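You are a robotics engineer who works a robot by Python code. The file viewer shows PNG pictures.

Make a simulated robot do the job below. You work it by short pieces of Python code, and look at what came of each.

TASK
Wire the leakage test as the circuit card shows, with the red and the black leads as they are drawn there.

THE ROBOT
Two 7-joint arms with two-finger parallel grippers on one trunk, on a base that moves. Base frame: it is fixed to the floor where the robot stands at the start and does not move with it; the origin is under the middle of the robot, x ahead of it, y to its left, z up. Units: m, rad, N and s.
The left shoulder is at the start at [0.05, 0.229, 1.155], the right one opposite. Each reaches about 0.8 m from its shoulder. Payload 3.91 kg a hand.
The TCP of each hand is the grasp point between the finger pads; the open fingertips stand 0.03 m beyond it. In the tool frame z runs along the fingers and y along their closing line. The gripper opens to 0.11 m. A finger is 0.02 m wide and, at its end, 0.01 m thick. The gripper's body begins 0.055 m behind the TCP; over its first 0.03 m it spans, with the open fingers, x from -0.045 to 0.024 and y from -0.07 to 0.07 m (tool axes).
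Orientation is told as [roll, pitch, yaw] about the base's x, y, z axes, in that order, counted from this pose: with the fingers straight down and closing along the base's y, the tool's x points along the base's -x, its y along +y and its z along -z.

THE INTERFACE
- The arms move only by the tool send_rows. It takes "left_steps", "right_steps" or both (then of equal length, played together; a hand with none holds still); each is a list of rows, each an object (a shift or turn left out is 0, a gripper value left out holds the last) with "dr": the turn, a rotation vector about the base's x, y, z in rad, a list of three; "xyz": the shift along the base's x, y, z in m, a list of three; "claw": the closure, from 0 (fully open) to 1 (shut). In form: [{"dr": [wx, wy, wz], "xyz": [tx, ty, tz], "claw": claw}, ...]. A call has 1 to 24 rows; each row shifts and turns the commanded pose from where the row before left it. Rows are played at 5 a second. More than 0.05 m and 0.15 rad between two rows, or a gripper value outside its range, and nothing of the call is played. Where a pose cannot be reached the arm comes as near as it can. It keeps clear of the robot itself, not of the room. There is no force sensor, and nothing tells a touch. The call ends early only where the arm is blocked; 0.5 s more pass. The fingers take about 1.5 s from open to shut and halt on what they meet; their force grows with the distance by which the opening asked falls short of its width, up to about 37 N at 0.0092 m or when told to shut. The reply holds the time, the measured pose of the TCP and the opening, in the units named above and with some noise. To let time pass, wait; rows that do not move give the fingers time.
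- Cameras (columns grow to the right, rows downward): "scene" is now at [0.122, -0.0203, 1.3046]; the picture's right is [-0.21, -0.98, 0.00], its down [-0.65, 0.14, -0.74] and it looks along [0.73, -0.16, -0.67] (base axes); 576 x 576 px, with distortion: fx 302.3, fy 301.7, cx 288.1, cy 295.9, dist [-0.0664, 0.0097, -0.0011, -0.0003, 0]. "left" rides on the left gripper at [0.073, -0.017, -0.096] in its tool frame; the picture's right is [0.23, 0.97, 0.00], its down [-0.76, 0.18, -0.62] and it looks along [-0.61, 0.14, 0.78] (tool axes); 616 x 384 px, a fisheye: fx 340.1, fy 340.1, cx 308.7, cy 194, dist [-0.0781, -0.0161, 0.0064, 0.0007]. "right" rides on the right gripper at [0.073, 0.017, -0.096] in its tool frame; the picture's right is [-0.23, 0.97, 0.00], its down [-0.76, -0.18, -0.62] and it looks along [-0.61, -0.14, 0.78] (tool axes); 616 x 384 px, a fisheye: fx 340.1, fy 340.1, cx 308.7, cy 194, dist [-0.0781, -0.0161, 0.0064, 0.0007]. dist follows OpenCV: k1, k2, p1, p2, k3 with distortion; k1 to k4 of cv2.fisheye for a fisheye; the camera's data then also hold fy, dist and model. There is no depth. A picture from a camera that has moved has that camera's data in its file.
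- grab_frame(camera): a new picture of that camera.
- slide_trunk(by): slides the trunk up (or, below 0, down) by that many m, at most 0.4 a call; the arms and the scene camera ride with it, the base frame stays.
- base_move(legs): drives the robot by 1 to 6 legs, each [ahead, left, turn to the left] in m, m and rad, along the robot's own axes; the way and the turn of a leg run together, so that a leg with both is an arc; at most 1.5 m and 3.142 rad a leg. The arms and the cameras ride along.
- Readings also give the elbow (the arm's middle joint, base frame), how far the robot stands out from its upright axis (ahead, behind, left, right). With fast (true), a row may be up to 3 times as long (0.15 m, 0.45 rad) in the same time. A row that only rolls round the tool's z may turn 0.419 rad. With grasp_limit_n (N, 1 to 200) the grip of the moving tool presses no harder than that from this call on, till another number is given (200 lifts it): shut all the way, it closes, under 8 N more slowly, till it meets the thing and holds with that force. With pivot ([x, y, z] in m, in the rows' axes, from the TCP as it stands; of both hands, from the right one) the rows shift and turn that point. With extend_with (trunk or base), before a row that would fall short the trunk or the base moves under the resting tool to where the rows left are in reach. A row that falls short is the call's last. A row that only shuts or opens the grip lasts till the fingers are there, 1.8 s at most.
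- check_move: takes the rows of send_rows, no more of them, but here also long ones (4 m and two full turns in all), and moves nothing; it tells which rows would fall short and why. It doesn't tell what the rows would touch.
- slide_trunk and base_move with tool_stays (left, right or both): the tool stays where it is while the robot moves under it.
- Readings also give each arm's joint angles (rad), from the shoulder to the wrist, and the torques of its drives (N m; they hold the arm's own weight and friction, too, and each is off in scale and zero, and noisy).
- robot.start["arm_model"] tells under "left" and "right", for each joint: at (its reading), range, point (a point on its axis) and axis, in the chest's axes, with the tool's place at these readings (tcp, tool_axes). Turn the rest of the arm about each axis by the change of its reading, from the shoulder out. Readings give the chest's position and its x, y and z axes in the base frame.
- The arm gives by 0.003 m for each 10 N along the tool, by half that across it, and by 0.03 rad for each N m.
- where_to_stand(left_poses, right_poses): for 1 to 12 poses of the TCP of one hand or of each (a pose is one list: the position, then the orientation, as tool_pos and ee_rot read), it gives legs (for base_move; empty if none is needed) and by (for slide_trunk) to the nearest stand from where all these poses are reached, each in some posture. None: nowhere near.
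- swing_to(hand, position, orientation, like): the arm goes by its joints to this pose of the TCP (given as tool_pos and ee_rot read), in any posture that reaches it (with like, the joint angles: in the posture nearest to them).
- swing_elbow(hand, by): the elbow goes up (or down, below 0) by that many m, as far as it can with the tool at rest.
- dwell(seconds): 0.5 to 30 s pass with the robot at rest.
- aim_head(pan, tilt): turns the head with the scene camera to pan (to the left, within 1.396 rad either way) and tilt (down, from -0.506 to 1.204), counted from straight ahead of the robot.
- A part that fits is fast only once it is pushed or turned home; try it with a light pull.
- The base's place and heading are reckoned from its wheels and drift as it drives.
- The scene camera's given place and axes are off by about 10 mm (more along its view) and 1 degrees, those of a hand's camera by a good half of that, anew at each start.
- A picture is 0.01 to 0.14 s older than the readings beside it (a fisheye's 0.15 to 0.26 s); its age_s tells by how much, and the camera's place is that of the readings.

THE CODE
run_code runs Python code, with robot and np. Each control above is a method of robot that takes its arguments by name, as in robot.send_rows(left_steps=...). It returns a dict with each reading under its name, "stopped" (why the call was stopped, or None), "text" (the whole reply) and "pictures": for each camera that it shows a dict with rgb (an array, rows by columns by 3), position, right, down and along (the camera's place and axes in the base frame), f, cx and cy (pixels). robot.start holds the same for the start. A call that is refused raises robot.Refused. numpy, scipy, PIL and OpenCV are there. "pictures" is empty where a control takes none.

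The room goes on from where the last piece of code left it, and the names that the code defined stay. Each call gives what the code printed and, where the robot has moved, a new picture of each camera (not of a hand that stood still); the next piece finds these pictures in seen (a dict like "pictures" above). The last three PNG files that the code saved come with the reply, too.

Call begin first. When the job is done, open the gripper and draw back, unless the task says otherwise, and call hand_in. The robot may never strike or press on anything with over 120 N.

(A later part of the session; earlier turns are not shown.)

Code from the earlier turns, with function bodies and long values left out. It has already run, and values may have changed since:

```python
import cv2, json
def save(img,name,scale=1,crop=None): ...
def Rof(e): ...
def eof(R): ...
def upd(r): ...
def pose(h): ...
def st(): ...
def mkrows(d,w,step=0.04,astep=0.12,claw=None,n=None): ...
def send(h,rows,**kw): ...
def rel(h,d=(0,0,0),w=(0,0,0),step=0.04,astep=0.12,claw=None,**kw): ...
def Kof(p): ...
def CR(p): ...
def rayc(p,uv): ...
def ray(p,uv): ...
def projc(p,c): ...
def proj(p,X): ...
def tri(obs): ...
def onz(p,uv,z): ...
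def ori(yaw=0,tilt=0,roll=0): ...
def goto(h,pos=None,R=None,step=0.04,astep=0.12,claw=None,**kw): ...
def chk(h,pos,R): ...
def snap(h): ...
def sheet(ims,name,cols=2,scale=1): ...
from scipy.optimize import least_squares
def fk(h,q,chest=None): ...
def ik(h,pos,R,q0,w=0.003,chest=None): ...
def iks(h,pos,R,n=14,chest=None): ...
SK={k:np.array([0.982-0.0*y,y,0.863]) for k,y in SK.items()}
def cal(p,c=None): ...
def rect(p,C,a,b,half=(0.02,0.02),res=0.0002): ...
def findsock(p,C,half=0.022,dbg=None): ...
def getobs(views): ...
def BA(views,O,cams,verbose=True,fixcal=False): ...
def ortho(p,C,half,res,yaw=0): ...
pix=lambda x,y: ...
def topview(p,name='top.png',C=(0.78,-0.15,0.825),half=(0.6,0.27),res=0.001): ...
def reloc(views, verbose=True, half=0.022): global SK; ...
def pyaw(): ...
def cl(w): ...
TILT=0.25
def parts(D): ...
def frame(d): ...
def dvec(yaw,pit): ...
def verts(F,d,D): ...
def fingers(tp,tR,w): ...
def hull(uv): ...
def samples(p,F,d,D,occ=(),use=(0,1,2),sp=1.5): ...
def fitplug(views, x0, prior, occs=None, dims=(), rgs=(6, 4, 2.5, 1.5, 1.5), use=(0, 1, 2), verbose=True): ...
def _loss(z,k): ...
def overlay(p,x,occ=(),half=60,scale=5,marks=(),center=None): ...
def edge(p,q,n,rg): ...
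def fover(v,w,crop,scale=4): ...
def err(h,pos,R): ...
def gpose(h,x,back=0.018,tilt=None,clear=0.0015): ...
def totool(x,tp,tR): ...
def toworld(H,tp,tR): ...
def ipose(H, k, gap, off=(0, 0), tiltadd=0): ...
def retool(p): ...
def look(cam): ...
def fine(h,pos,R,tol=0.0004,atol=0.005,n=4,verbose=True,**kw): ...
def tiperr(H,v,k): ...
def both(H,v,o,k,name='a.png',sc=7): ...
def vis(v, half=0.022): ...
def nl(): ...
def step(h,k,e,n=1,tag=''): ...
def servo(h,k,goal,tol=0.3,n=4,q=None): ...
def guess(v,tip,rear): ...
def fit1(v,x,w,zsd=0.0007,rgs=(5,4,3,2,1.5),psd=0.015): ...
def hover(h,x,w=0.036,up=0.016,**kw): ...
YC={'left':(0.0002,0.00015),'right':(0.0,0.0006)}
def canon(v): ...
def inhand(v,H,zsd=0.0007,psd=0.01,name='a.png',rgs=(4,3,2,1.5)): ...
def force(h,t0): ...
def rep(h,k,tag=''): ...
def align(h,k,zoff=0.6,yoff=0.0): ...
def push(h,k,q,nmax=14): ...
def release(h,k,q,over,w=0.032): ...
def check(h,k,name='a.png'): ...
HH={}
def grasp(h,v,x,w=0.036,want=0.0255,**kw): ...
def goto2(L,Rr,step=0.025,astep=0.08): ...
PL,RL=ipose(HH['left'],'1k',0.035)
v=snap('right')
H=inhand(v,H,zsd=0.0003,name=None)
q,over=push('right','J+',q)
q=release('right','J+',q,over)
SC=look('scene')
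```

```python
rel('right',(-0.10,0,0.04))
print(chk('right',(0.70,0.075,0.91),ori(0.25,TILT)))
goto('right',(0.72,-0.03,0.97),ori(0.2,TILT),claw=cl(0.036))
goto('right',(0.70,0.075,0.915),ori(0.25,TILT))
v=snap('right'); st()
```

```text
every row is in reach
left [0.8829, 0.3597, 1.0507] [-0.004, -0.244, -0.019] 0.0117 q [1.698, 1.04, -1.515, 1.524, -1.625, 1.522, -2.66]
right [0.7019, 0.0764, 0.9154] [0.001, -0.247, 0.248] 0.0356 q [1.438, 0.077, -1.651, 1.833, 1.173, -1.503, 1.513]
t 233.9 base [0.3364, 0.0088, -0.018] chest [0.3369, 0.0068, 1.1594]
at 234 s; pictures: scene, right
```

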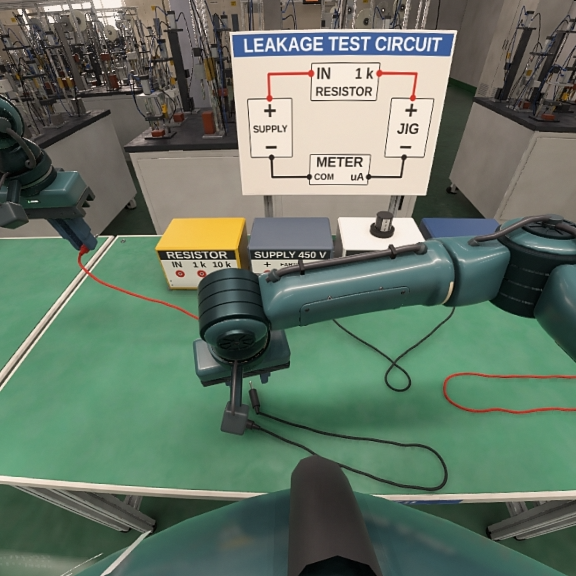

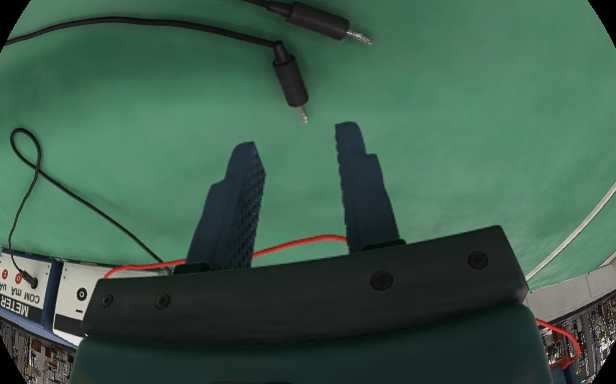

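```python
YC['right']=(0.0003,0.0002)
x=fit1(v,guess(v,(306,123),(279,44)),0.036)
v,x=hover('right',x)
```

```text
len 0.061112839906990915
plug [ 0.7223  0.0803  0.8279  0.2853 -0.0009] n 101 med res px 0.13 sd [0.0006 0.0002 0.0007 0.0122 0.0147]
plug [ 0.7231  0.08    0.8277  0.286  -0.    ] n 116 med res px 0.22 sd [0.0007 0.0002 0.0006 0.0117 0.0142]
at 236 s; pictures: scene, right, a.png
```

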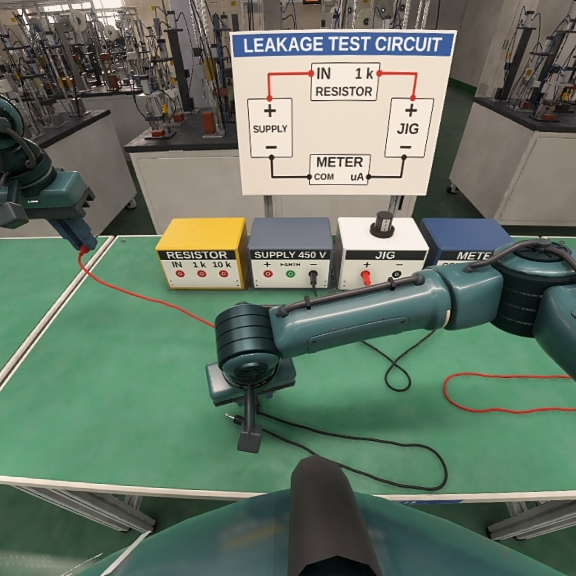

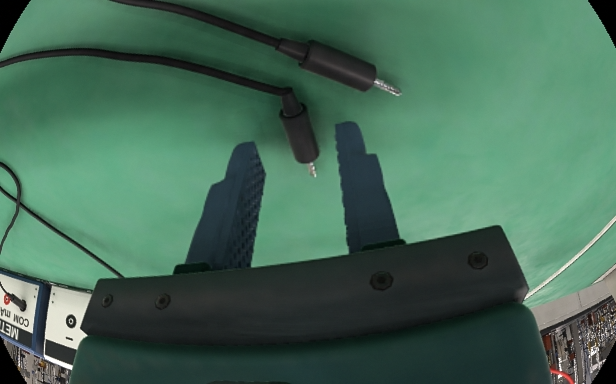

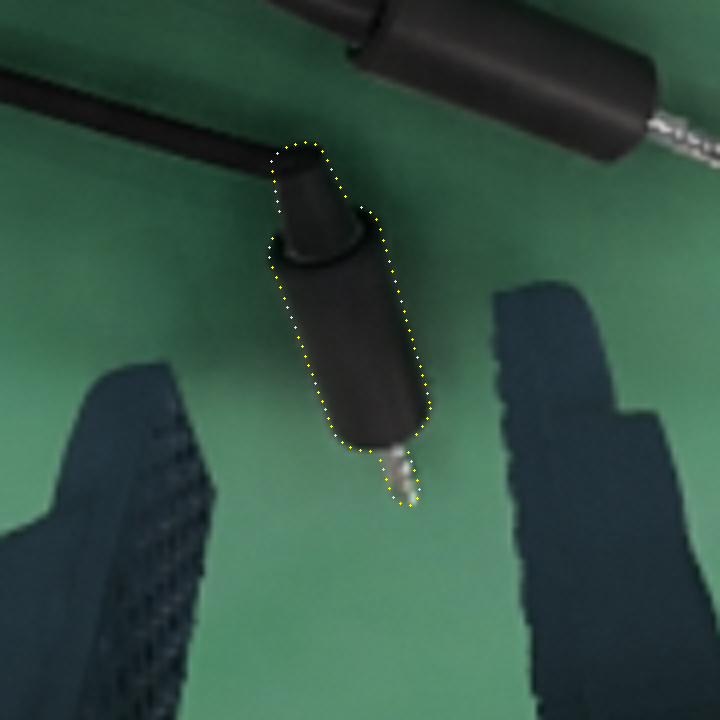

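```python
H=grasp('right',v,x,clear=0.0005); print(H)
rel('right',(0,0,0.07),step=0.015); v=snap('right'); H=inhand(v,H,zsd=0.0003); print(H)
goto('right',(0.74,-0.15,1.04),ori(0.0,TILT),step=0.025)
Pi,Ri=ipose(H,'uA',0.035); print(chk('right',ipose(H,'uA',-0.03)[0],Ri))
goto('right',Pi+[-0.02,0.04,0.09],Ri,step=0.025)
goto('right',Pi+[0,0,0.004],Ri,step=0.02)
v=snap('right'); reloc([v]); st()
```

```text
plug [ 0.7222  0.0798  0.8276  0.2893 -0.0008] n 122 med res px 0.23 sd [0.0008 0.0002 0.0006 0.0118 0.0139]
z 0.8518 0.852 above axis 0.0239 F [-0.3 -0.2  0.5]
before (array([-0.0177, -0.0002,  0.0295]), array([-0.9693,  0.0008,  0.2458]))
width 0.0117
plug [ 0.0246  0.0004 -0.0245  0.0001  0.0011] n 45 med res px 0.17 sd [0.0009 0.0002 0.0006 0.0048 0.0097]
(array([-0.0177,  0.0004,  0.0298]), array([-0.9692,  0.0001,  0.2463]))
plug [ 0.0248  0.0004 -0.0246 -0.0005  0.0013] n 45 med res px 0.16 sd [0.0007 0.0002 0.0003 0.0045 0.0096]
(array([-0.0179,  0.0004,  0.0299]), array([-0.9692, -0.0005,  0.2462]))
every row is in reach
reloc [(0, 'mA'), (0, 'J-')] [-0.0001  0.0002 -0.0017 -0.0022] rms px 0.04
reloc [(0, 'mA'), (0, 'J-')] [ 0.0001  0.     -0.0001  0.0001] rms px 0.00
left [0.8808, 0.3607, 1.0503] [-0.004, -0.244, -0.019] 0.0117 q [1.714, 1.04, -1.538, 1.524, -1.616, 1.513, -2.66]
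right [0.8916, -0.4371, 0.9038] [-0.002, -0.249, -0.034] 0.0117 q [1.36, 1.033, -1.477, 1.276, 1.426, -1.216, 0.272]
t 249.0 base [0.3364, 0.0088, -0.018] chest [0.3363, 0.0067, 1.1609]
at 249 s; pictures: scene, right, a.png
```

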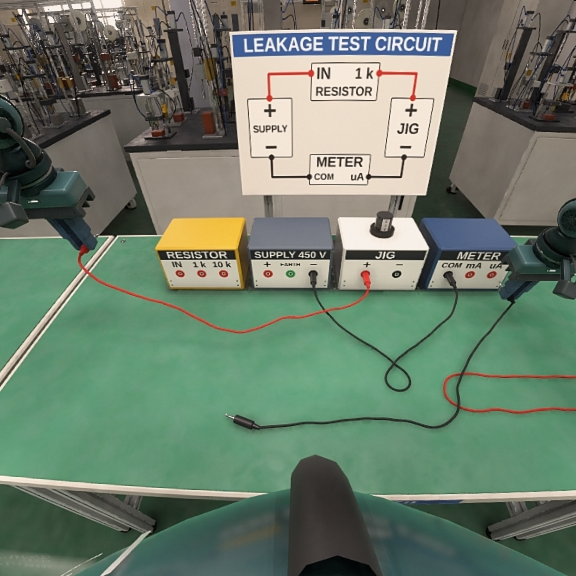

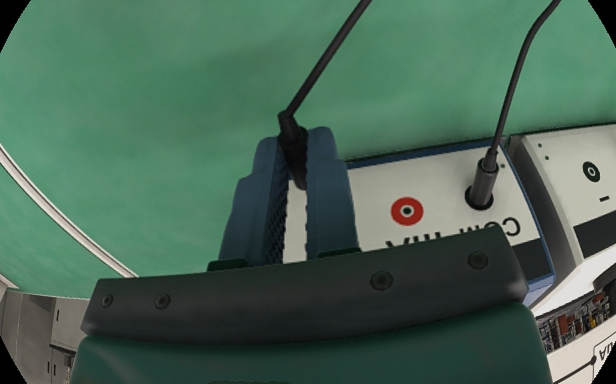

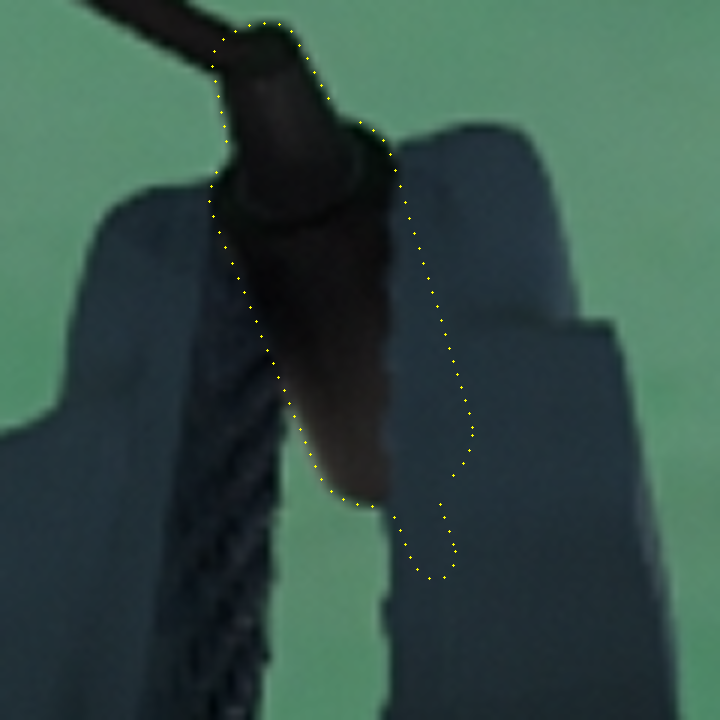

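```python
def vis(v,half=0.022):
    p=cal(v); O=[(k,b[0]) for k in SK for b in [findsock(p,SK[k],half)] if b is not None]
    if len(O)<1: print('no sockets'); return v
    X=np.array([SK[k] for k,_ in O]);U=np.array([u for _,u in O])
    s=least_squares(lambda e:np.r_[(proj(cal(cal(v,e)),X)-U).ravel()/0.15,e/np.array([.001]*3+[.002]*3)],np.zeros(6),x_scale=0.001,loss='soft_l1',f_scale=2)
    q=retool(cal(v,s.x)); q['n']=len(O); return q
q=align('right','uA',zoff=0.5,yoff=0.2); both(H,q,None,'uA','b.png')
q,over=push('right','uA',q); print(over); both(H,q,None,'uA')
```

```text
near tip [-12.16   0.44  -0.06] -5 -0 F  2
[ 8.2 -0.2  0.5] tip [-3.42  0.75  1.07] 2 -3 F  2
[ 0.9 -0.5 -0.5] tip [-3.6  -0.91  1.06] 1 -1 F  2
[ 1.1  0.9 -0.5] tip [-2.   -0.11  0.28] 3 1 F  1
[3 0 0] tip [0.23 0.31 0.42] -1 -2 F [ 2.3  0.9 -1.2] 1
[3 0 0] tip [2.46 0.02 1.65] 1 -2 F [ 1.   0.9 -0.5] 1
[3 0 0] tip [4.2  0.   1.59] 0 -2 F [ 3.3  0.1 -1.7] 1
[3 0 0] tip [7.58 0.04 1.66] -0 -1 F [ 2.4  1.1 -1.6] 1
[3 0 0] tip [10.28  0.13  1.04] -1 -2 F [ 3.9  1.6 -1.5] 1
[3 0 0] tip [11.58  0.03  1.49] 1 -9 F [ 9.1  0.5 -2.6] 1
[3 0 0] tip [14.61  0.18  1.  ] -1 -9 F [ 8.1  0.9 -2.4] 1
[3 0 0] tip [16.18  0.06  1.31] -1 -13 F [ 9.5  0.9 -1.3] 1
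[3 0 0] tip [16.09  0.04  1.39] 1 -22 F [17.3 -0.6 -1.7] 1
home
8.915277291397992
at 261 s; pictures: scene, right, b.png, a.png
```

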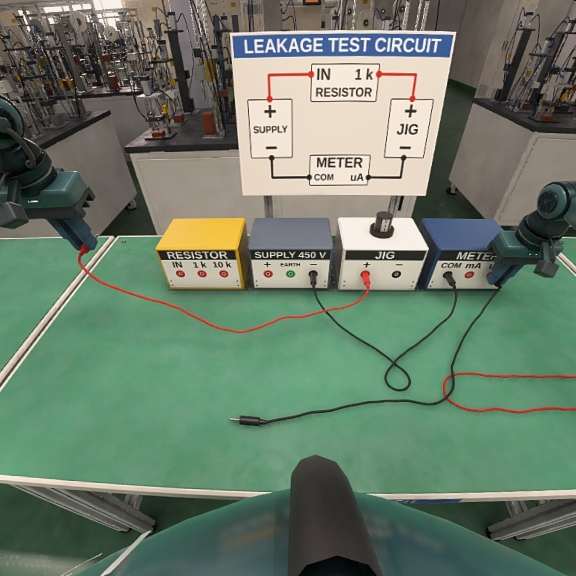

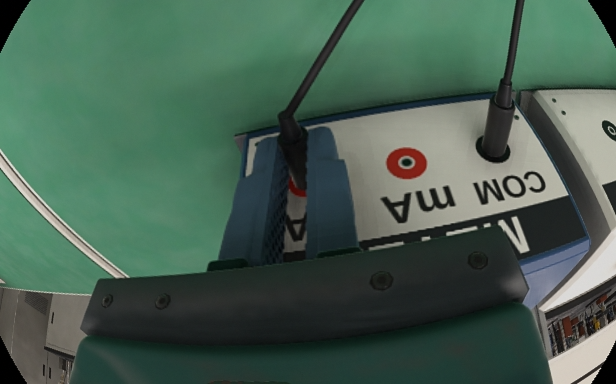

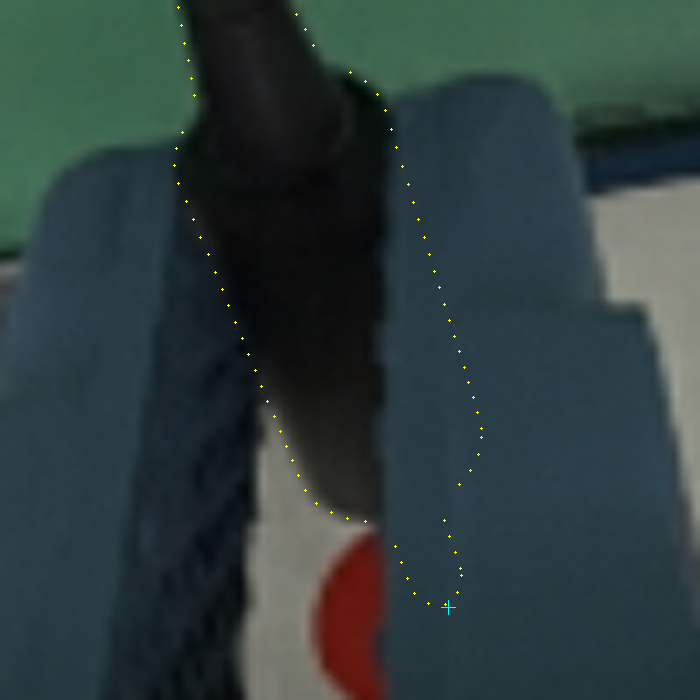

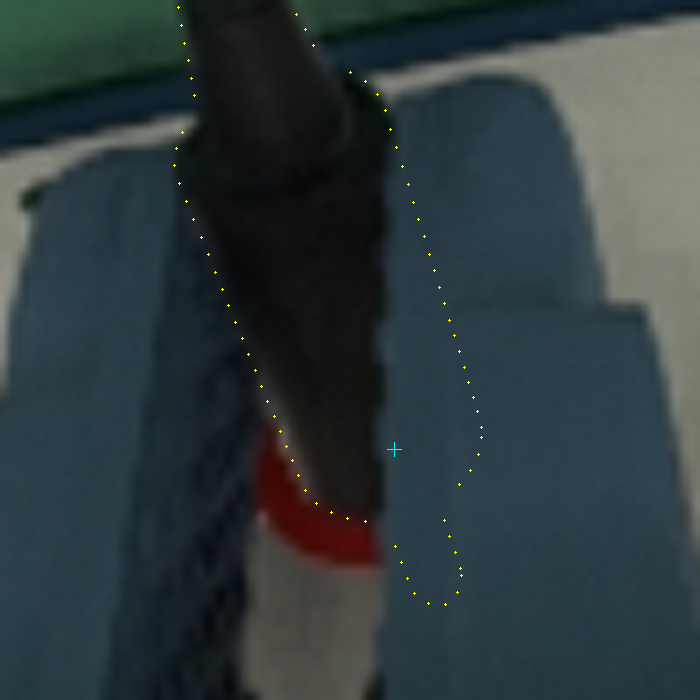

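```python
q=release('right','uA',q,over)
SC=look('scene'); topview(SC)
```

```text
[-7.4  0.   0. ] tip [16.12  0.06  1.55] -1 -5 F [2.5 1.6 0.2] 1
[-1.5  0.   0. ] tip [16.78  0.21  1.02] -1 -0 F [ 0.5  2.4 -1.2] 1
[-1.5  0.   0. ] tip [16.    0.06  1.59] -2 5 F [-3.6  2.8 -1. ] 1
moved under pull -0.08414059081262337
[4.5 0.  0. ] tip [16.39  0.13  1.28] -3 -5 F [ 5.2  2.  -2.3] 1
[-1.5  0.   0. ] tip [16.36  0.12  1.27] -4 -1 F [ 2.7  3.6 -1.9] 1
plug [ 0.9668 -0.4396  0.8743 -0.0342  0.0001] n 100 med res px 0.14 sd [0.0008 0.0003 0.0003 0.0159 0.0197]
uA seat mm [-0.7  0.1 -0. ]
at 269 s; pictures: scene, right, a.png, top.png
```

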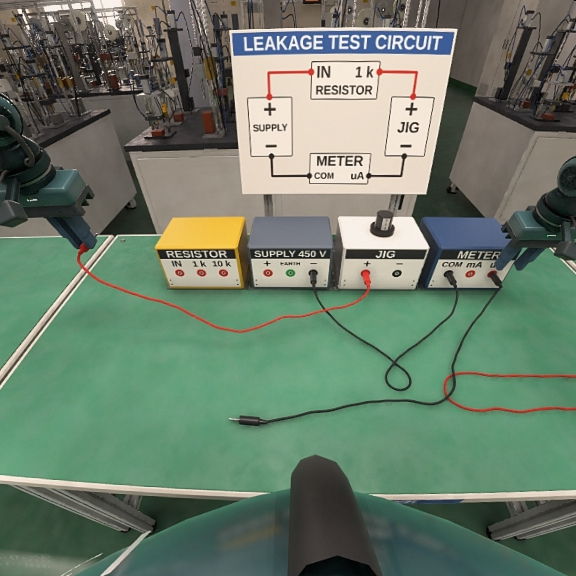

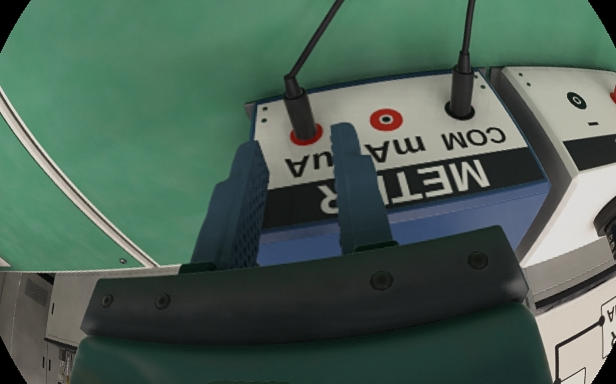

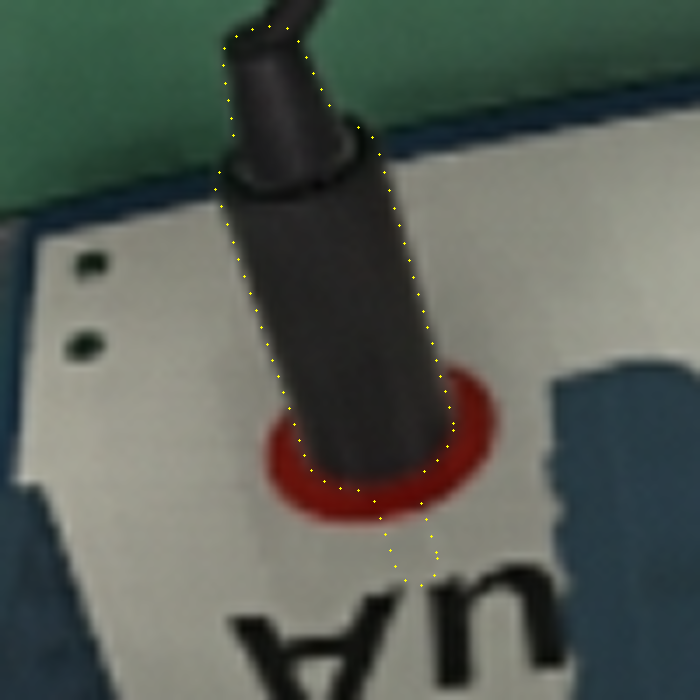

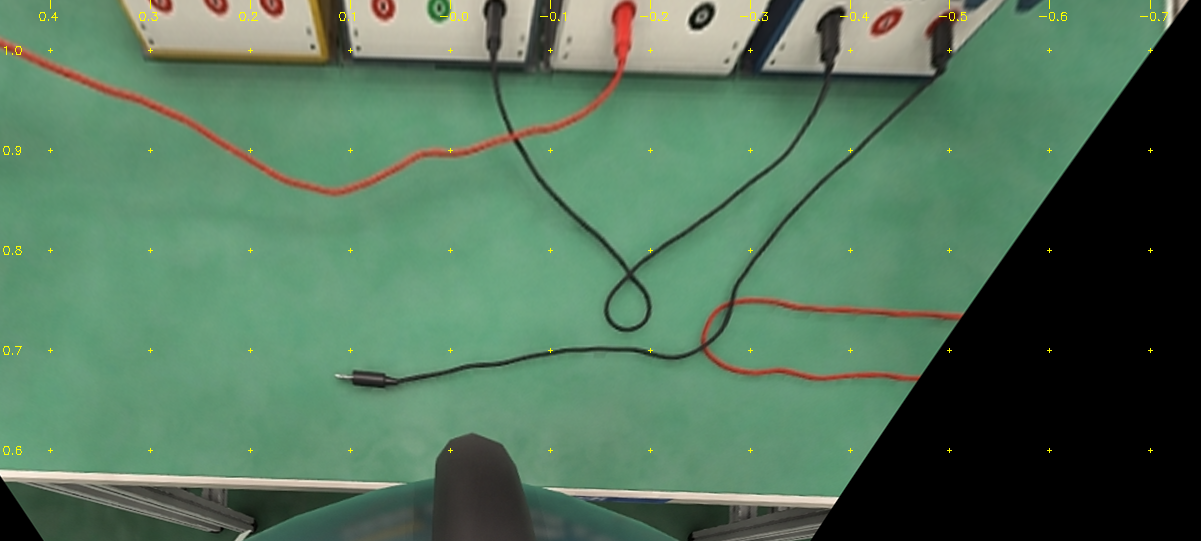

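```python
rel('right',(-0.08,0,0.04))
goto('right',(0.72,-0.1,0.99),ori(1.0,TILT),claw=cl(0.036))
print(chk('right',(0.672,0.065,0.91),ori(1.48,TILT)))
goto('right',(0.672,0.065,0.915),ori(1.48,TILT))
v=snap('right'); st()
```

```text
every row is in reach
left [0.8799, 0.3608, 1.0499] [-0.004, -0.244, -0.019] 0.0117 q [1.709, 1.038, -1.524, 1.522, -1.62, 1.524, -2.66]
right [0.6728, 0.0647, 0.9178] [0.004, -0.249, 1.477] 0.0358 q [1.412, 0.241, -1.607, 1.943, 1.351, -1.311, 0.215]
t 274.6 base [0.3364, 0.0088, -0.018] chest [0.3347, 0.0061, 1.1581]
at 275 s; pictures: scene, right
```

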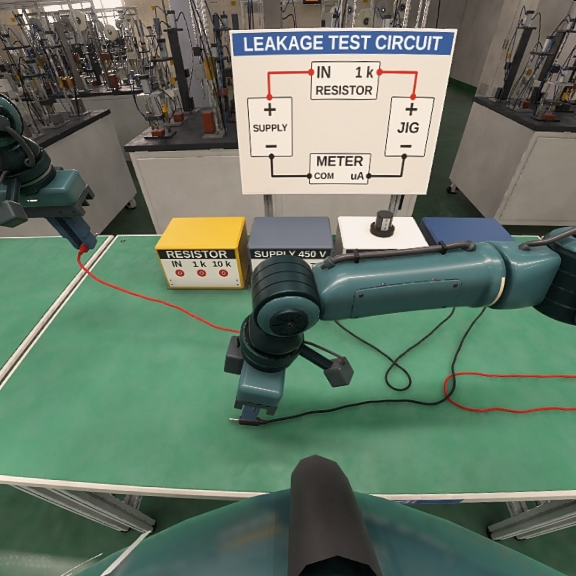

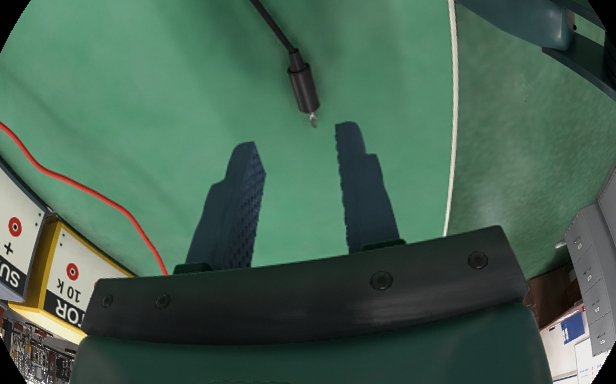

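```python
x=fit1(v,guess(v,(314,127),(293,51)),0.036)
v,x=hover('right',x)
H=grasp('right',v,x,clear=0.0005); print(H)
rel('right',(0,0,0.07),step=0.015); v=snap('right'); H=inhand(v,H,zsd=0.0003); print(H)
goto('right',(0.76,-0.08,1.02),ori(0.6,TILT),step=0.025)
Pi,Ri=ipose(H,'J-',0.035); print(chk('right',ipose(H,'J-',-0.03)[0],Ri))
goto('right',Pi+[-0.02,0.0,0.09],Ri,step=0.025)
goto('right',Pi+[0,0,0.004],Ri,step=0.02)
v=snap('right'); reloc([v]); st()
```

```text
len 0.0605124692114012
plug [ 0.67    0.0946  0.828   1.4719 -0.001 ] n 94 med res px 0.14 sd [0.0003 0.0007 0.0007 0.0129 0.0147]
plug [0.671  0.0952 0.8279 1.4692 0.0017] n 115 med res px 0.14 sd [0.0003 0.0007 0.0006 0.0112 0.0144]
plug [0.6705 0.0946 0.8277 1.4667 0.0001] n 121 med res px 0.21 sd [0.0003 0.0008 0.0006 0.0114 0.0143]
z 0.8557 0.857 above axis 0.0283 F [-0.2 -0.2  0.5]
plug [0.6705 0.0951 0.8278 1.4652 0.0014] n 121 med res px 0.18 sd [0.0003 0.0008 0.0006 0.0105 0.0142]
z 0.8531 0.8532 above axis 0.0251 F [-0.2 -0.1  0.3]
before (array([-0.0169,  0.0005,  0.0304]), array([-0.969 , -0.0023,  0.2469]))
width 0.0116
plug [ 0.0237  0.0003 -0.0253 -0.0001  0.0006] n 45 med res px 0.11 sd [0.001  0.0002 0.0006 0.0048 0.0097]
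(array([-0.0167,  0.0003,  0.0304]), array([-0.9691, -0.0001,  0.2468]))
plug [ 0.0239  0.0003 -0.0253 -0.0009  0.0017] n 46 med res px 0.12 sd [0.0006 0.0002 0.0003 0.0044 0.0096]
(array([-0.0169,  0.0003,  0.0304]), array([-0.9693, -0.0009,  0.2457]))
every row is in reach
reloc [(0, 'mA'), (0, 'E')] [0.0003 0.0006 0.0005 0.0006] rms px 0.01
reloc [(0, 'mA'), (0, 'E')] [-0. -0.  0.  0.] rms px 0.00
left [0.8799, 0.3608, 1.05] [-0.004, -0.244, -0.019] 0.0117 q [1.667, 1.037, -1.466, 1.522, -1.641, 1.543, -2.662]
right [0.8994, -0.2228, 0.9017] [0.002, -0.245, -0.028] 0.0116 q [1.361, 0.705, -1.485, 1.491, 1.237, -1.335, 0.819]
t 289.3 base [0.3364, 0.0088, -0.018] chest [0.3365, 0.0067, 1.1585]
at 289 s; pictures: scene, right, a.png
```

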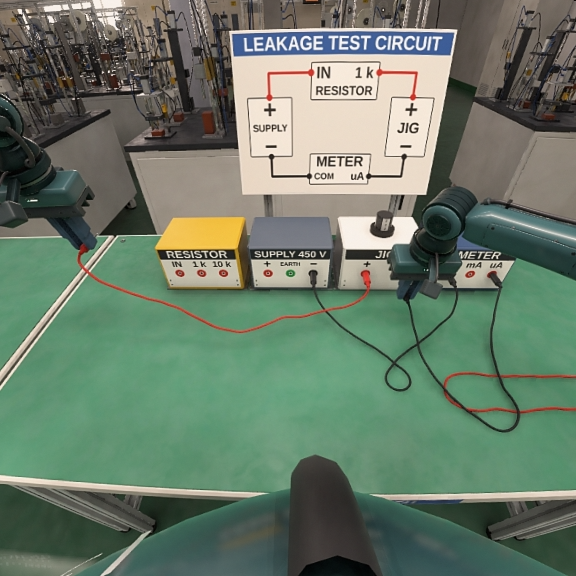

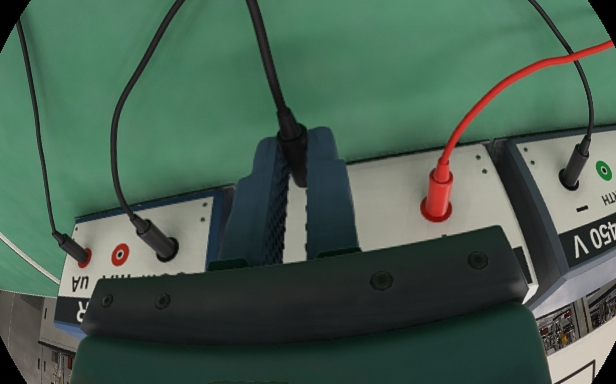

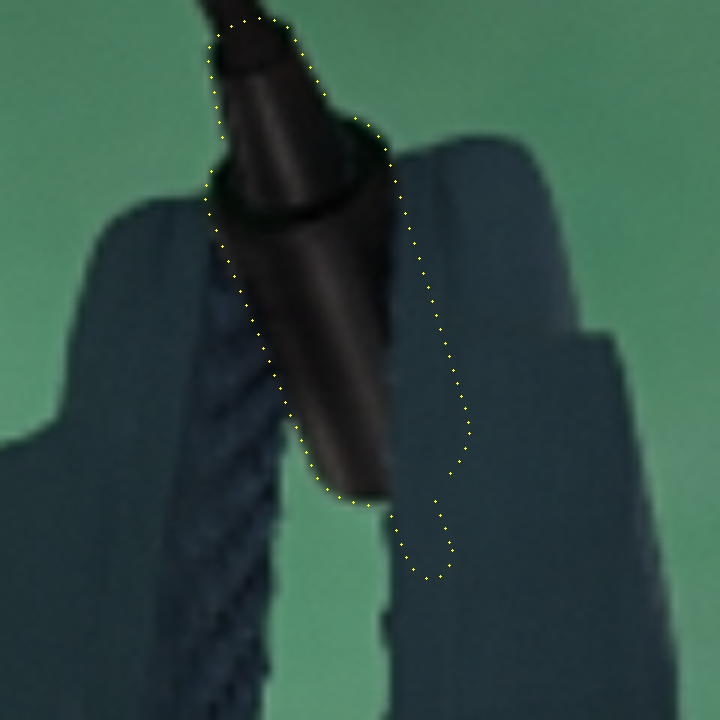

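```python
findsock0=findsock
def findring(p,C,r0=10.0,dbg=False):
    c=(C-p['position'])@CR(p); uv=proj(p,C)
    if c[2]<0.03 or not(12<uv[0]<604 and 12<uv[1]<370): return None
    n,l=nl(); a=-l; b=np.array([0,0,-1.])
    im,u,v=rect(p,C,a,b,(0.017,0.017)); g=cv2.GaussianBlur(im.min(2).astype(np.float32),(0,0),1.0); c0=(len(u)-1)/2
    an=np.arange(90)*2*np.pi/90; rr=np.arange(6,14.5,0.1)
    I=cv2.remap(g,(c0+np.cos(an)[:,None]*rr/0.2).astype(np.float32),(c0+np.sin(an)[:,None]*rr/0.2).astype(np.float32),cv2.INTER_LINEAR)
    G=I[:,8:]-I[:,:-8]; j=G.argmax(1); w=G.max(1); r=rr[4:-4][j]
    ok=w>0.5*np.percentile(w,85)
    if np.percentile(w,85)<20 or ok.sum()<40: return None
    P=np.c_[r*np.cos(an),r*np.sin(an)][ok]; gs=np.arange(-3.5,3.51,0.25); GX,GY=np.meshgrid(gs,gs)
    sc=np.exp(-((np.hypot(P[:,0]-GX[...,None],P[:,1]-GY[...,None])-r0)/0.35)**2).sum(2); i=np.unravel_index(sc.argmax(),sc.shape); cc=np.array([GX[i],GY[i]])
    inl=np.abs(np.linalg.norm(P-cc,axis=1)-r0)<0.5
    if inl.sum()<46: return None
    s=least_squares(lambda x:np.r_[(np.linalg.norm(P[inl]-x[:2],axis=1)-x[2])/0.15,(x[2]-r0)/0.05],np.r_[cc,r0],loss='soft_l1')
    X=C+(s.x[0]*a+s.x[1]*b)/1000
    if dbg: print(inl.sum(),s.x.round(2))
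    return proj(p,X),X,2*s.x[2]
def findsock(p,C,half=0.022):
    b=findsock0(p,C,half)
    return b if b is not None else findring(p,C)
p=cal(v)
for k in SK:
    b0=findsock0(p,SK[k]); b1=findring(p,SK[k],dbg=True)
    if b0 or b1: print(k,None if b0 is None else ((b0[1]-SK[k])*1000).round(2),None if b1 is None else ((b1[1]-SK[k])*1000).round(2))
```

```text
49 [-0.46 -0.04 10.15]
uA None [0.01 0.46 0.04]
50 [ 0.17  0.04 10.26]
mA [ 0.   -0.01 -0.  ] [-0.01 -0.17 -0.04]
55 [-0.07 -0.17 10.27]
COM None [0.   0.07 0.17]
49 [ 0.01  0.02 10.32]
J+ None [-0.   -0.01 -0.02]
47 [ 0.08  0.02 10.31]
S- None [-0.   -0.08 -0.02]
59 [-0.22  0.09 10.24]
E [ 0.  0. -0.] [ 0.01  0.22 -0.09]
at 289 s; pictures: none, as the robot has not moved
```

```python
def findsock(p,C,half=0.022):
    b=findsock0(p,C,half)
    return b if b is not None else findring(p,C,10.35)
q=align('right','J-',zoff=0.8,yoff=0.2); both(H,q,None,'J-','b.png')
q,over=push('right','J-',q); print(over); both(H,q,None,'J-')
```

```text
near tip [-12.47  -0.89  -0.96] 0 5 F  5
[8.5 0.9 1.5] tip [-4.11  0.45  1.29] 1 4 F  5
[ 1.6 -0.2 -0.4] tip [-3.02  0.07  1.29] 0 6 F  5
[ 0.5  0.1 -0.4] tip [-3.06  0.28  1.29] 1 6 F  5
[ 0.6 -0.1 -0.4] tip [-1.91  0.15  0.18] -0 5 F  5
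[-0.6  0.   0.5] tip [-2.11  0.47  1.02] 1 5 F  5
[3 0 0] tip [0.72 0.06 1.1 ] 0 7 F [ 0.1  0.1 -0.4] 5
[3 0 0] tip [ 3.86 -0.07  0.76] -0 3 F [ 1.6  0.7 -0.1] 5
[3 0 0] tip [ 5.97 -0.04  0.77] -2 3 F [ 3.1  1.9 -0.5] 5
[3 0 0] tip [ 8.7  -0.02  0.74] 0 3 F [ 2.9  0.1 -0.2] 5
[3 0 0] tip [11.04 -0.05  0.79] 1 1 F [ 5.1  0.4 -0.5] 5
[3 0 0] tip [12.06 -0.06  0.75] 1 -3 F [ 8.1  0.8 -0.9] 5
[3 0 0] tip [15.26 -0.02  0.74] 1 -2 F [ 8.7  0.9 -1.3] 5
[3 0 0] tip [17.14  0.03  0.68] -2 -5 F [10.1  1.8 -1.2] 5
[3 0 0] tip [17.19  0.03  0.61] -2 -13 F [16.1  2.6 -2.1] 5
home
7.699950428901911
at 303 s; pictures: scene, right, b.png, a.png
```

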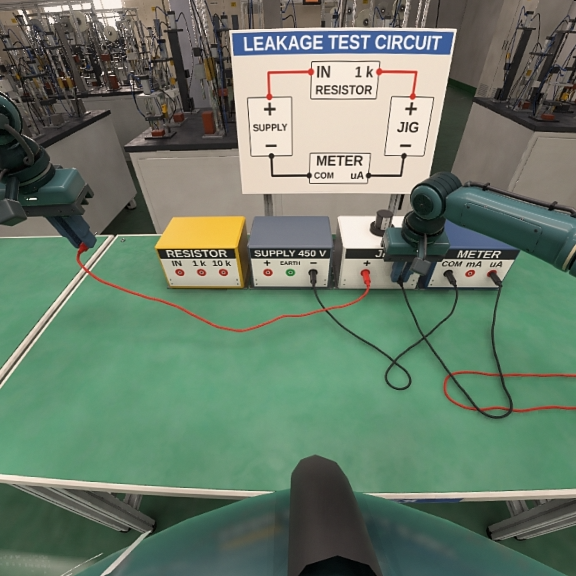

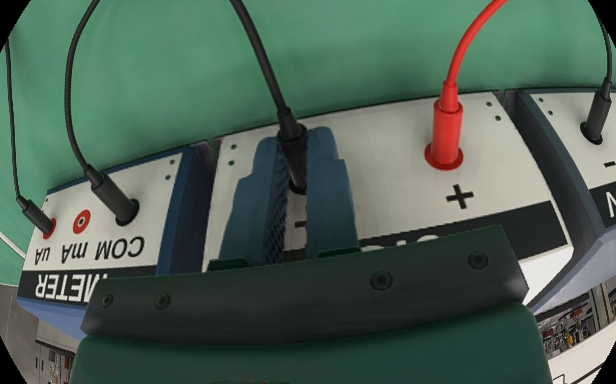

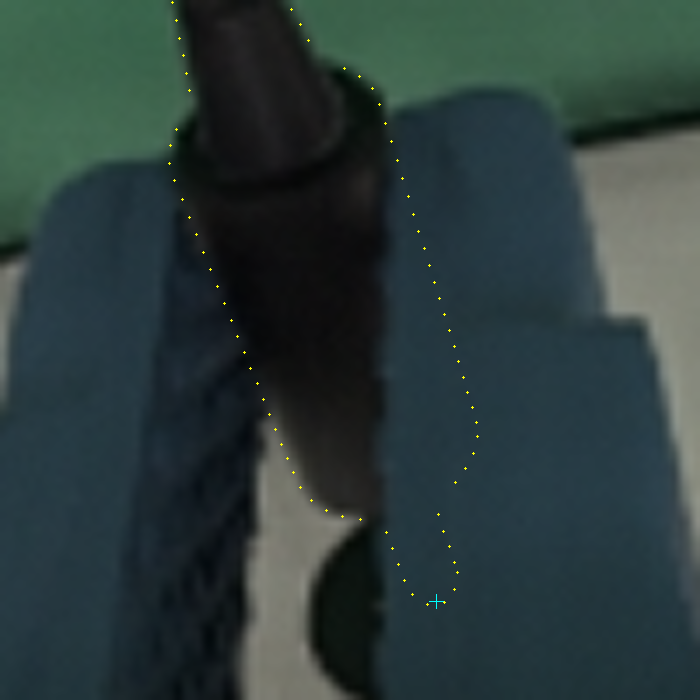

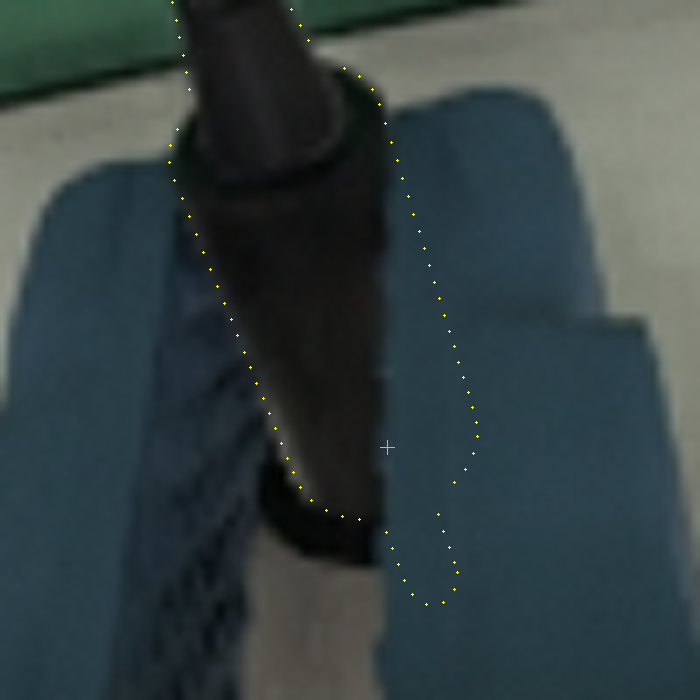

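```python
q=release('right','J-',q,over)
rel('right',(-0.08,0,0.04))
goto('right',(0.72,-0.35,1.03),ori(-0.3,TILT))
H=HH['left']; v=snap('left'); H=inhand(v,H,zsd=0.0003,name='b.png'); print(H,HH['left'])
Pi,Ri=ipose(H,'1k',0.035)
goto('left',Pi+[-0.01,0.03,0.06],Ri,step=0.02)
goto('left',Pi+[0,0,0.004],Ri,step=0.02)
v=snap('left'); reloc([v]); st()
```

```text
[-6.2  0.   0. ] tip [17.18  0.04  0.72] 1 -1 F [3.2 0.2 1.5] 5
[-1.5  0.   0. ] tip [17.17  0.04  0.75] 1 1 F [1.2 0.1 1.8] 5
[-1.5  0.   0. ] tip [17.14  0.02  0.8 ] 0 7 F [-1.6  0.1  0.2] 5
[-1.5  0.   0. ] tip [17.11  0.    0.81] 0 9 F [-4.4 -0.2  0.8] 5
moved under pull -0.07931966995787576
[4.5 0.  0. ] tip [17.12  0.04  0.75] 0 4 F [1.8 0.1 0.3] 5
[-1.5  0.   0. ] tip [17.12  0.04  0.76] 0 3 F [ 2.8  0.2 -0.2] 5
plug [ 0.9738 -0.2242  0.8744 -0.0282  0.0001] n 97 med res px 0.15 sd [0.0009 0.0004 0.0003 0.0164 0.0198]
J- seat mm [-0.8  0.  -0. ]
plug [ 0.0252  0.0003 -0.0288 -0.0008  0.0061] n 47 med res px 0.12 sd [0.0006 0.0001 0.0003 0.0043 0.0096]
(array([-0.0173,  0.0003,  0.0341]), array([-0.9704, -0.0008,  0.2415])) (array([-0.0173,  0.0002,  0.0342]), array([-0.9703, -0.001 ,  0.2418]))
reloc [(0, 'E'), (0, 'S+'), (0, '10k')] [-0.0006  0.0004  0.0006 -0.0021] rms px 0.04
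reloc [(0, 'E'), (0, 'S+'), (0, '10k')] [ 0.      0.     -0.     -0.0003] rms px 0.03
left [0.9098, 0.2131, 0.907] [0.002, -0.246, -0.039] 0.0117 q [1.424, 0.703, -1.571, 1.482, -1.852, 1.292, -2.344]
right [0.7188, -0.3482, 1.0296] [0.002, -0.248, -0.299] 0.0313 q [1.552, 1.4, -1.358, 2.178, 1.463, -1.606, 1.047]
t 318.3 base [0.3364, 0.0088, -0.018] chest [0.3369, 0.0069, 1.1609]
at 318 s; pictures: scene, right, left, a.png, b.png
```

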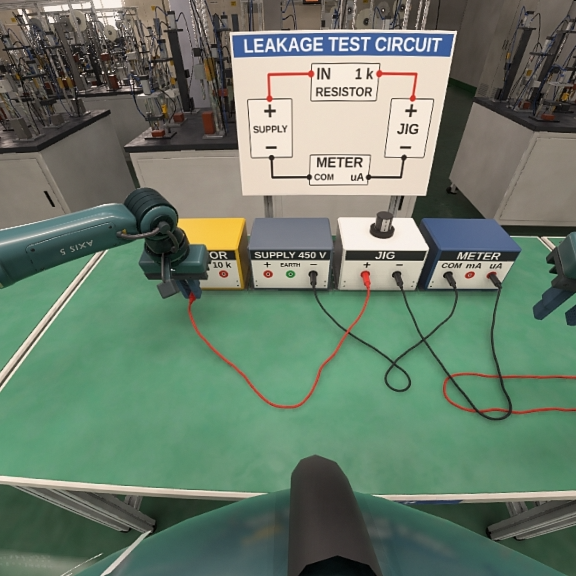

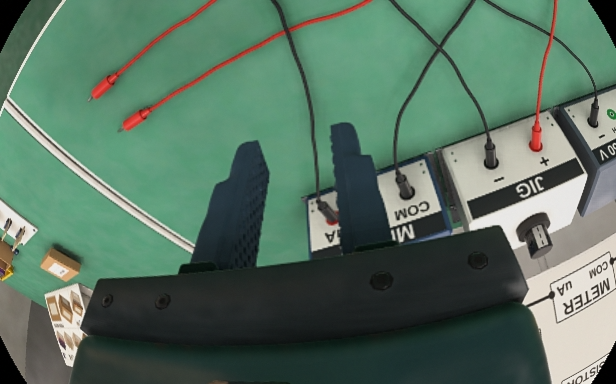

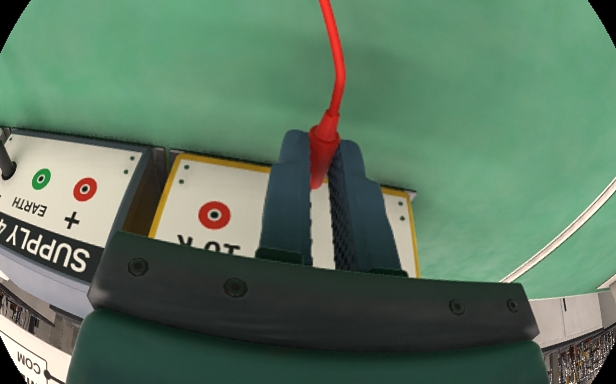

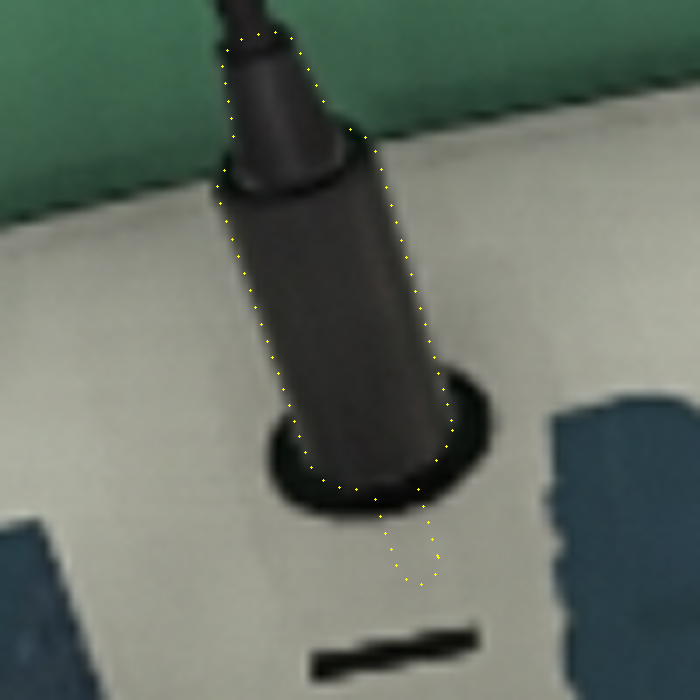

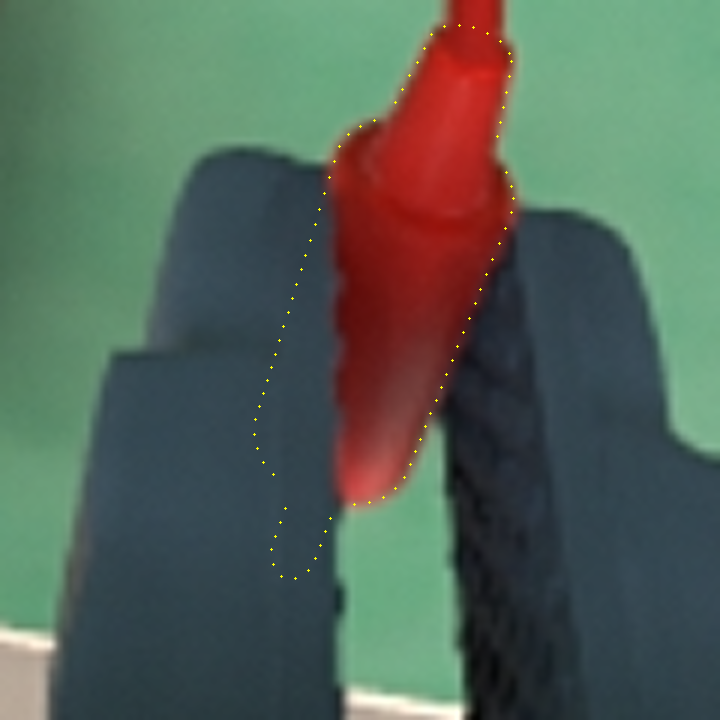

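```python
q=align('left','1k',zoff=1.0,yoff=-0.2); both(H,q,None,'1k','b.png')
q,over=push('left','1k',q); print(over); both(H,q,None,'1k')
```

```text
near tip [-13.29  -0.57  -0.91] 2 3 F  3
[9.3 0.3 1.6] tip [-4.21 -0.65  1.04] 2 2 F  3
[ 1.7  0.4 -0. ] tip [-2.57 -0.02  1.02] 3 3 F  3
[3 0 0] tip [ 0.88 -1.    0.67] 1 4 F [-0.2 -0.  -0.1] 4
[3 0 0] tip [ 2.53 -0.34  0.59] 5 -6 F [ 1.8 -1.5  2.2] 4
[3 0 0] tip [ 5.65 -0.18  0.37] 5 -8 F [ 3.3 -2.   2.5] 4
[3 0 0] tip [ 8.3  -0.15  0.32] 5 -6 F [ 2.9 -2.1  2.5] 4
[3 0 0] tip [10.43 -0.16  0.28] 5 -6 F [ 2.9 -1.8  2.2] 4
[3 0 0] tip [12.45 -0.13  0.2 ] 5 -10 F [ 7.3 -1.6  0.6] 4
[3 0 0] tip [13.45 -0.17  0.24] 3 -12 F [10.3 -1.5 -0.4] 4
[3 0 0] tip [17.74 -0.14  0.18] 3 -13 F [ 9.7 -1.3  0.3] 4
[3 0 0] tip [17.74 -0.15  0.15] 2 -21 F [16.7 -1.  -0.8] 4
home
6.693791556682573
at 329 s; pictures: scene, left, b.png, a.png
```

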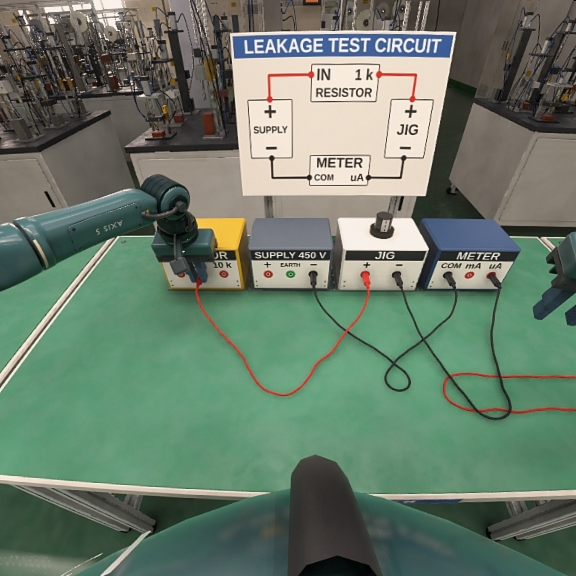

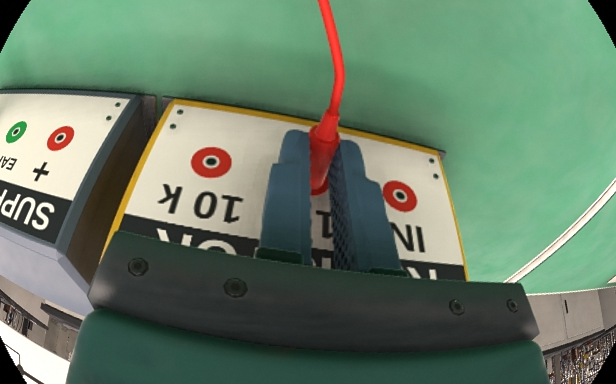

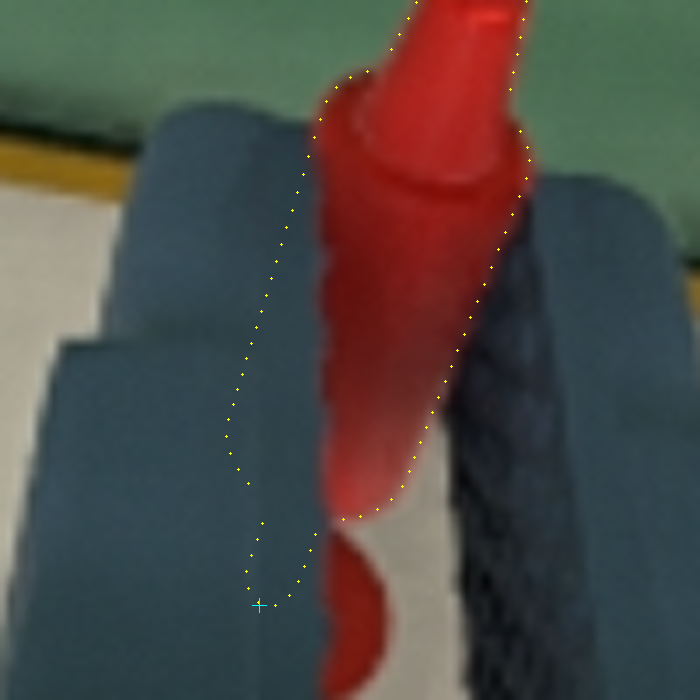

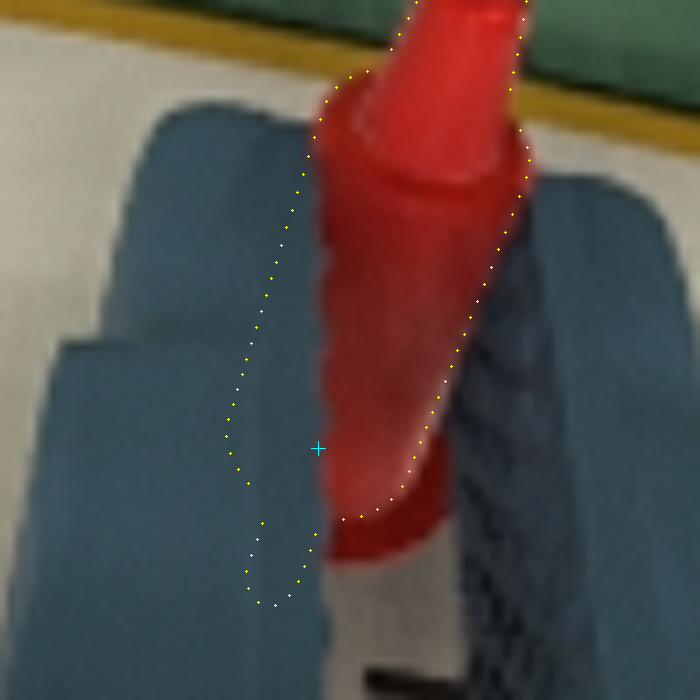

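```python
q=release('left','1k',q,over)
rel('left',(-0.08,0,0.04))
goto('left',(0.70,0.25,1.03),ori(0,TILT))
upd(robot.base_move(legs=[[0.0,-0.25,0]]))
print(chk('right',(0.73,-0.555,0.91),ori(-1.6,TILT)))
goto('right',(0.73,-0.555,0.97),ori(-1.6,TILT),claw=cl(0.036))
goto('right',(0.73,-0.555,0.915),ori(-1.6,TILT))
v=snap('right'); st()
```

```text
[-5.2  0.   0. ] tip [17.75 -0.16  0.28] 2 -7 F [ 5.  -0.4  0.8] 4
[-1.5  0.   0. ] tip [17.78 -0.14  0.29] 0 2 F [ 1.4  1.1 -1. ] 4
[-1.5  0.   0. ] tip [17.74 -0.15  0.26] -1 1 F [-2.4  2.1  0.3] 4
moved under pull 0.0033500789586327073
[4.5 0.  0. ] tip [17.75 -0.11  0.23] 1 -4 F [ 3.8  0.7 -0.8] 4
[-1.5  0.   0. ] tip [17.75 -0.12  0.24] 0 -1 F [ 2.6  1.5 -1.2] 4
plug [ 0.9868  0.2114  0.8742 -0.0294  0.0002] n 97 med res px 0.13 sd [0.0009 0.0004 0.0003 0.0162 0.0198]
1k seat mm [-0.7  0.2  0. ]
every row is in reach
left [0.6929, 0.0041, 1.0264] [-0.002, -0.252, -0.003] 0.0318 q [1.642, 1.222, -1.414, 2.367, -1.623, 1.611, -1.986]
right [0.7297, -0.5566, 0.9146] [-0.004, -0.251, -1.594] 0.0357 q [1.382, 1.072, -1.527, 2.0, 1.293, -1.703, 2.503]
t 345.1 base [0.3322, -0.2386, -0.019] chest [0.3302, -0.2395, 1.155]
at 345 s; pictures: scene, right, left, a.png
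```

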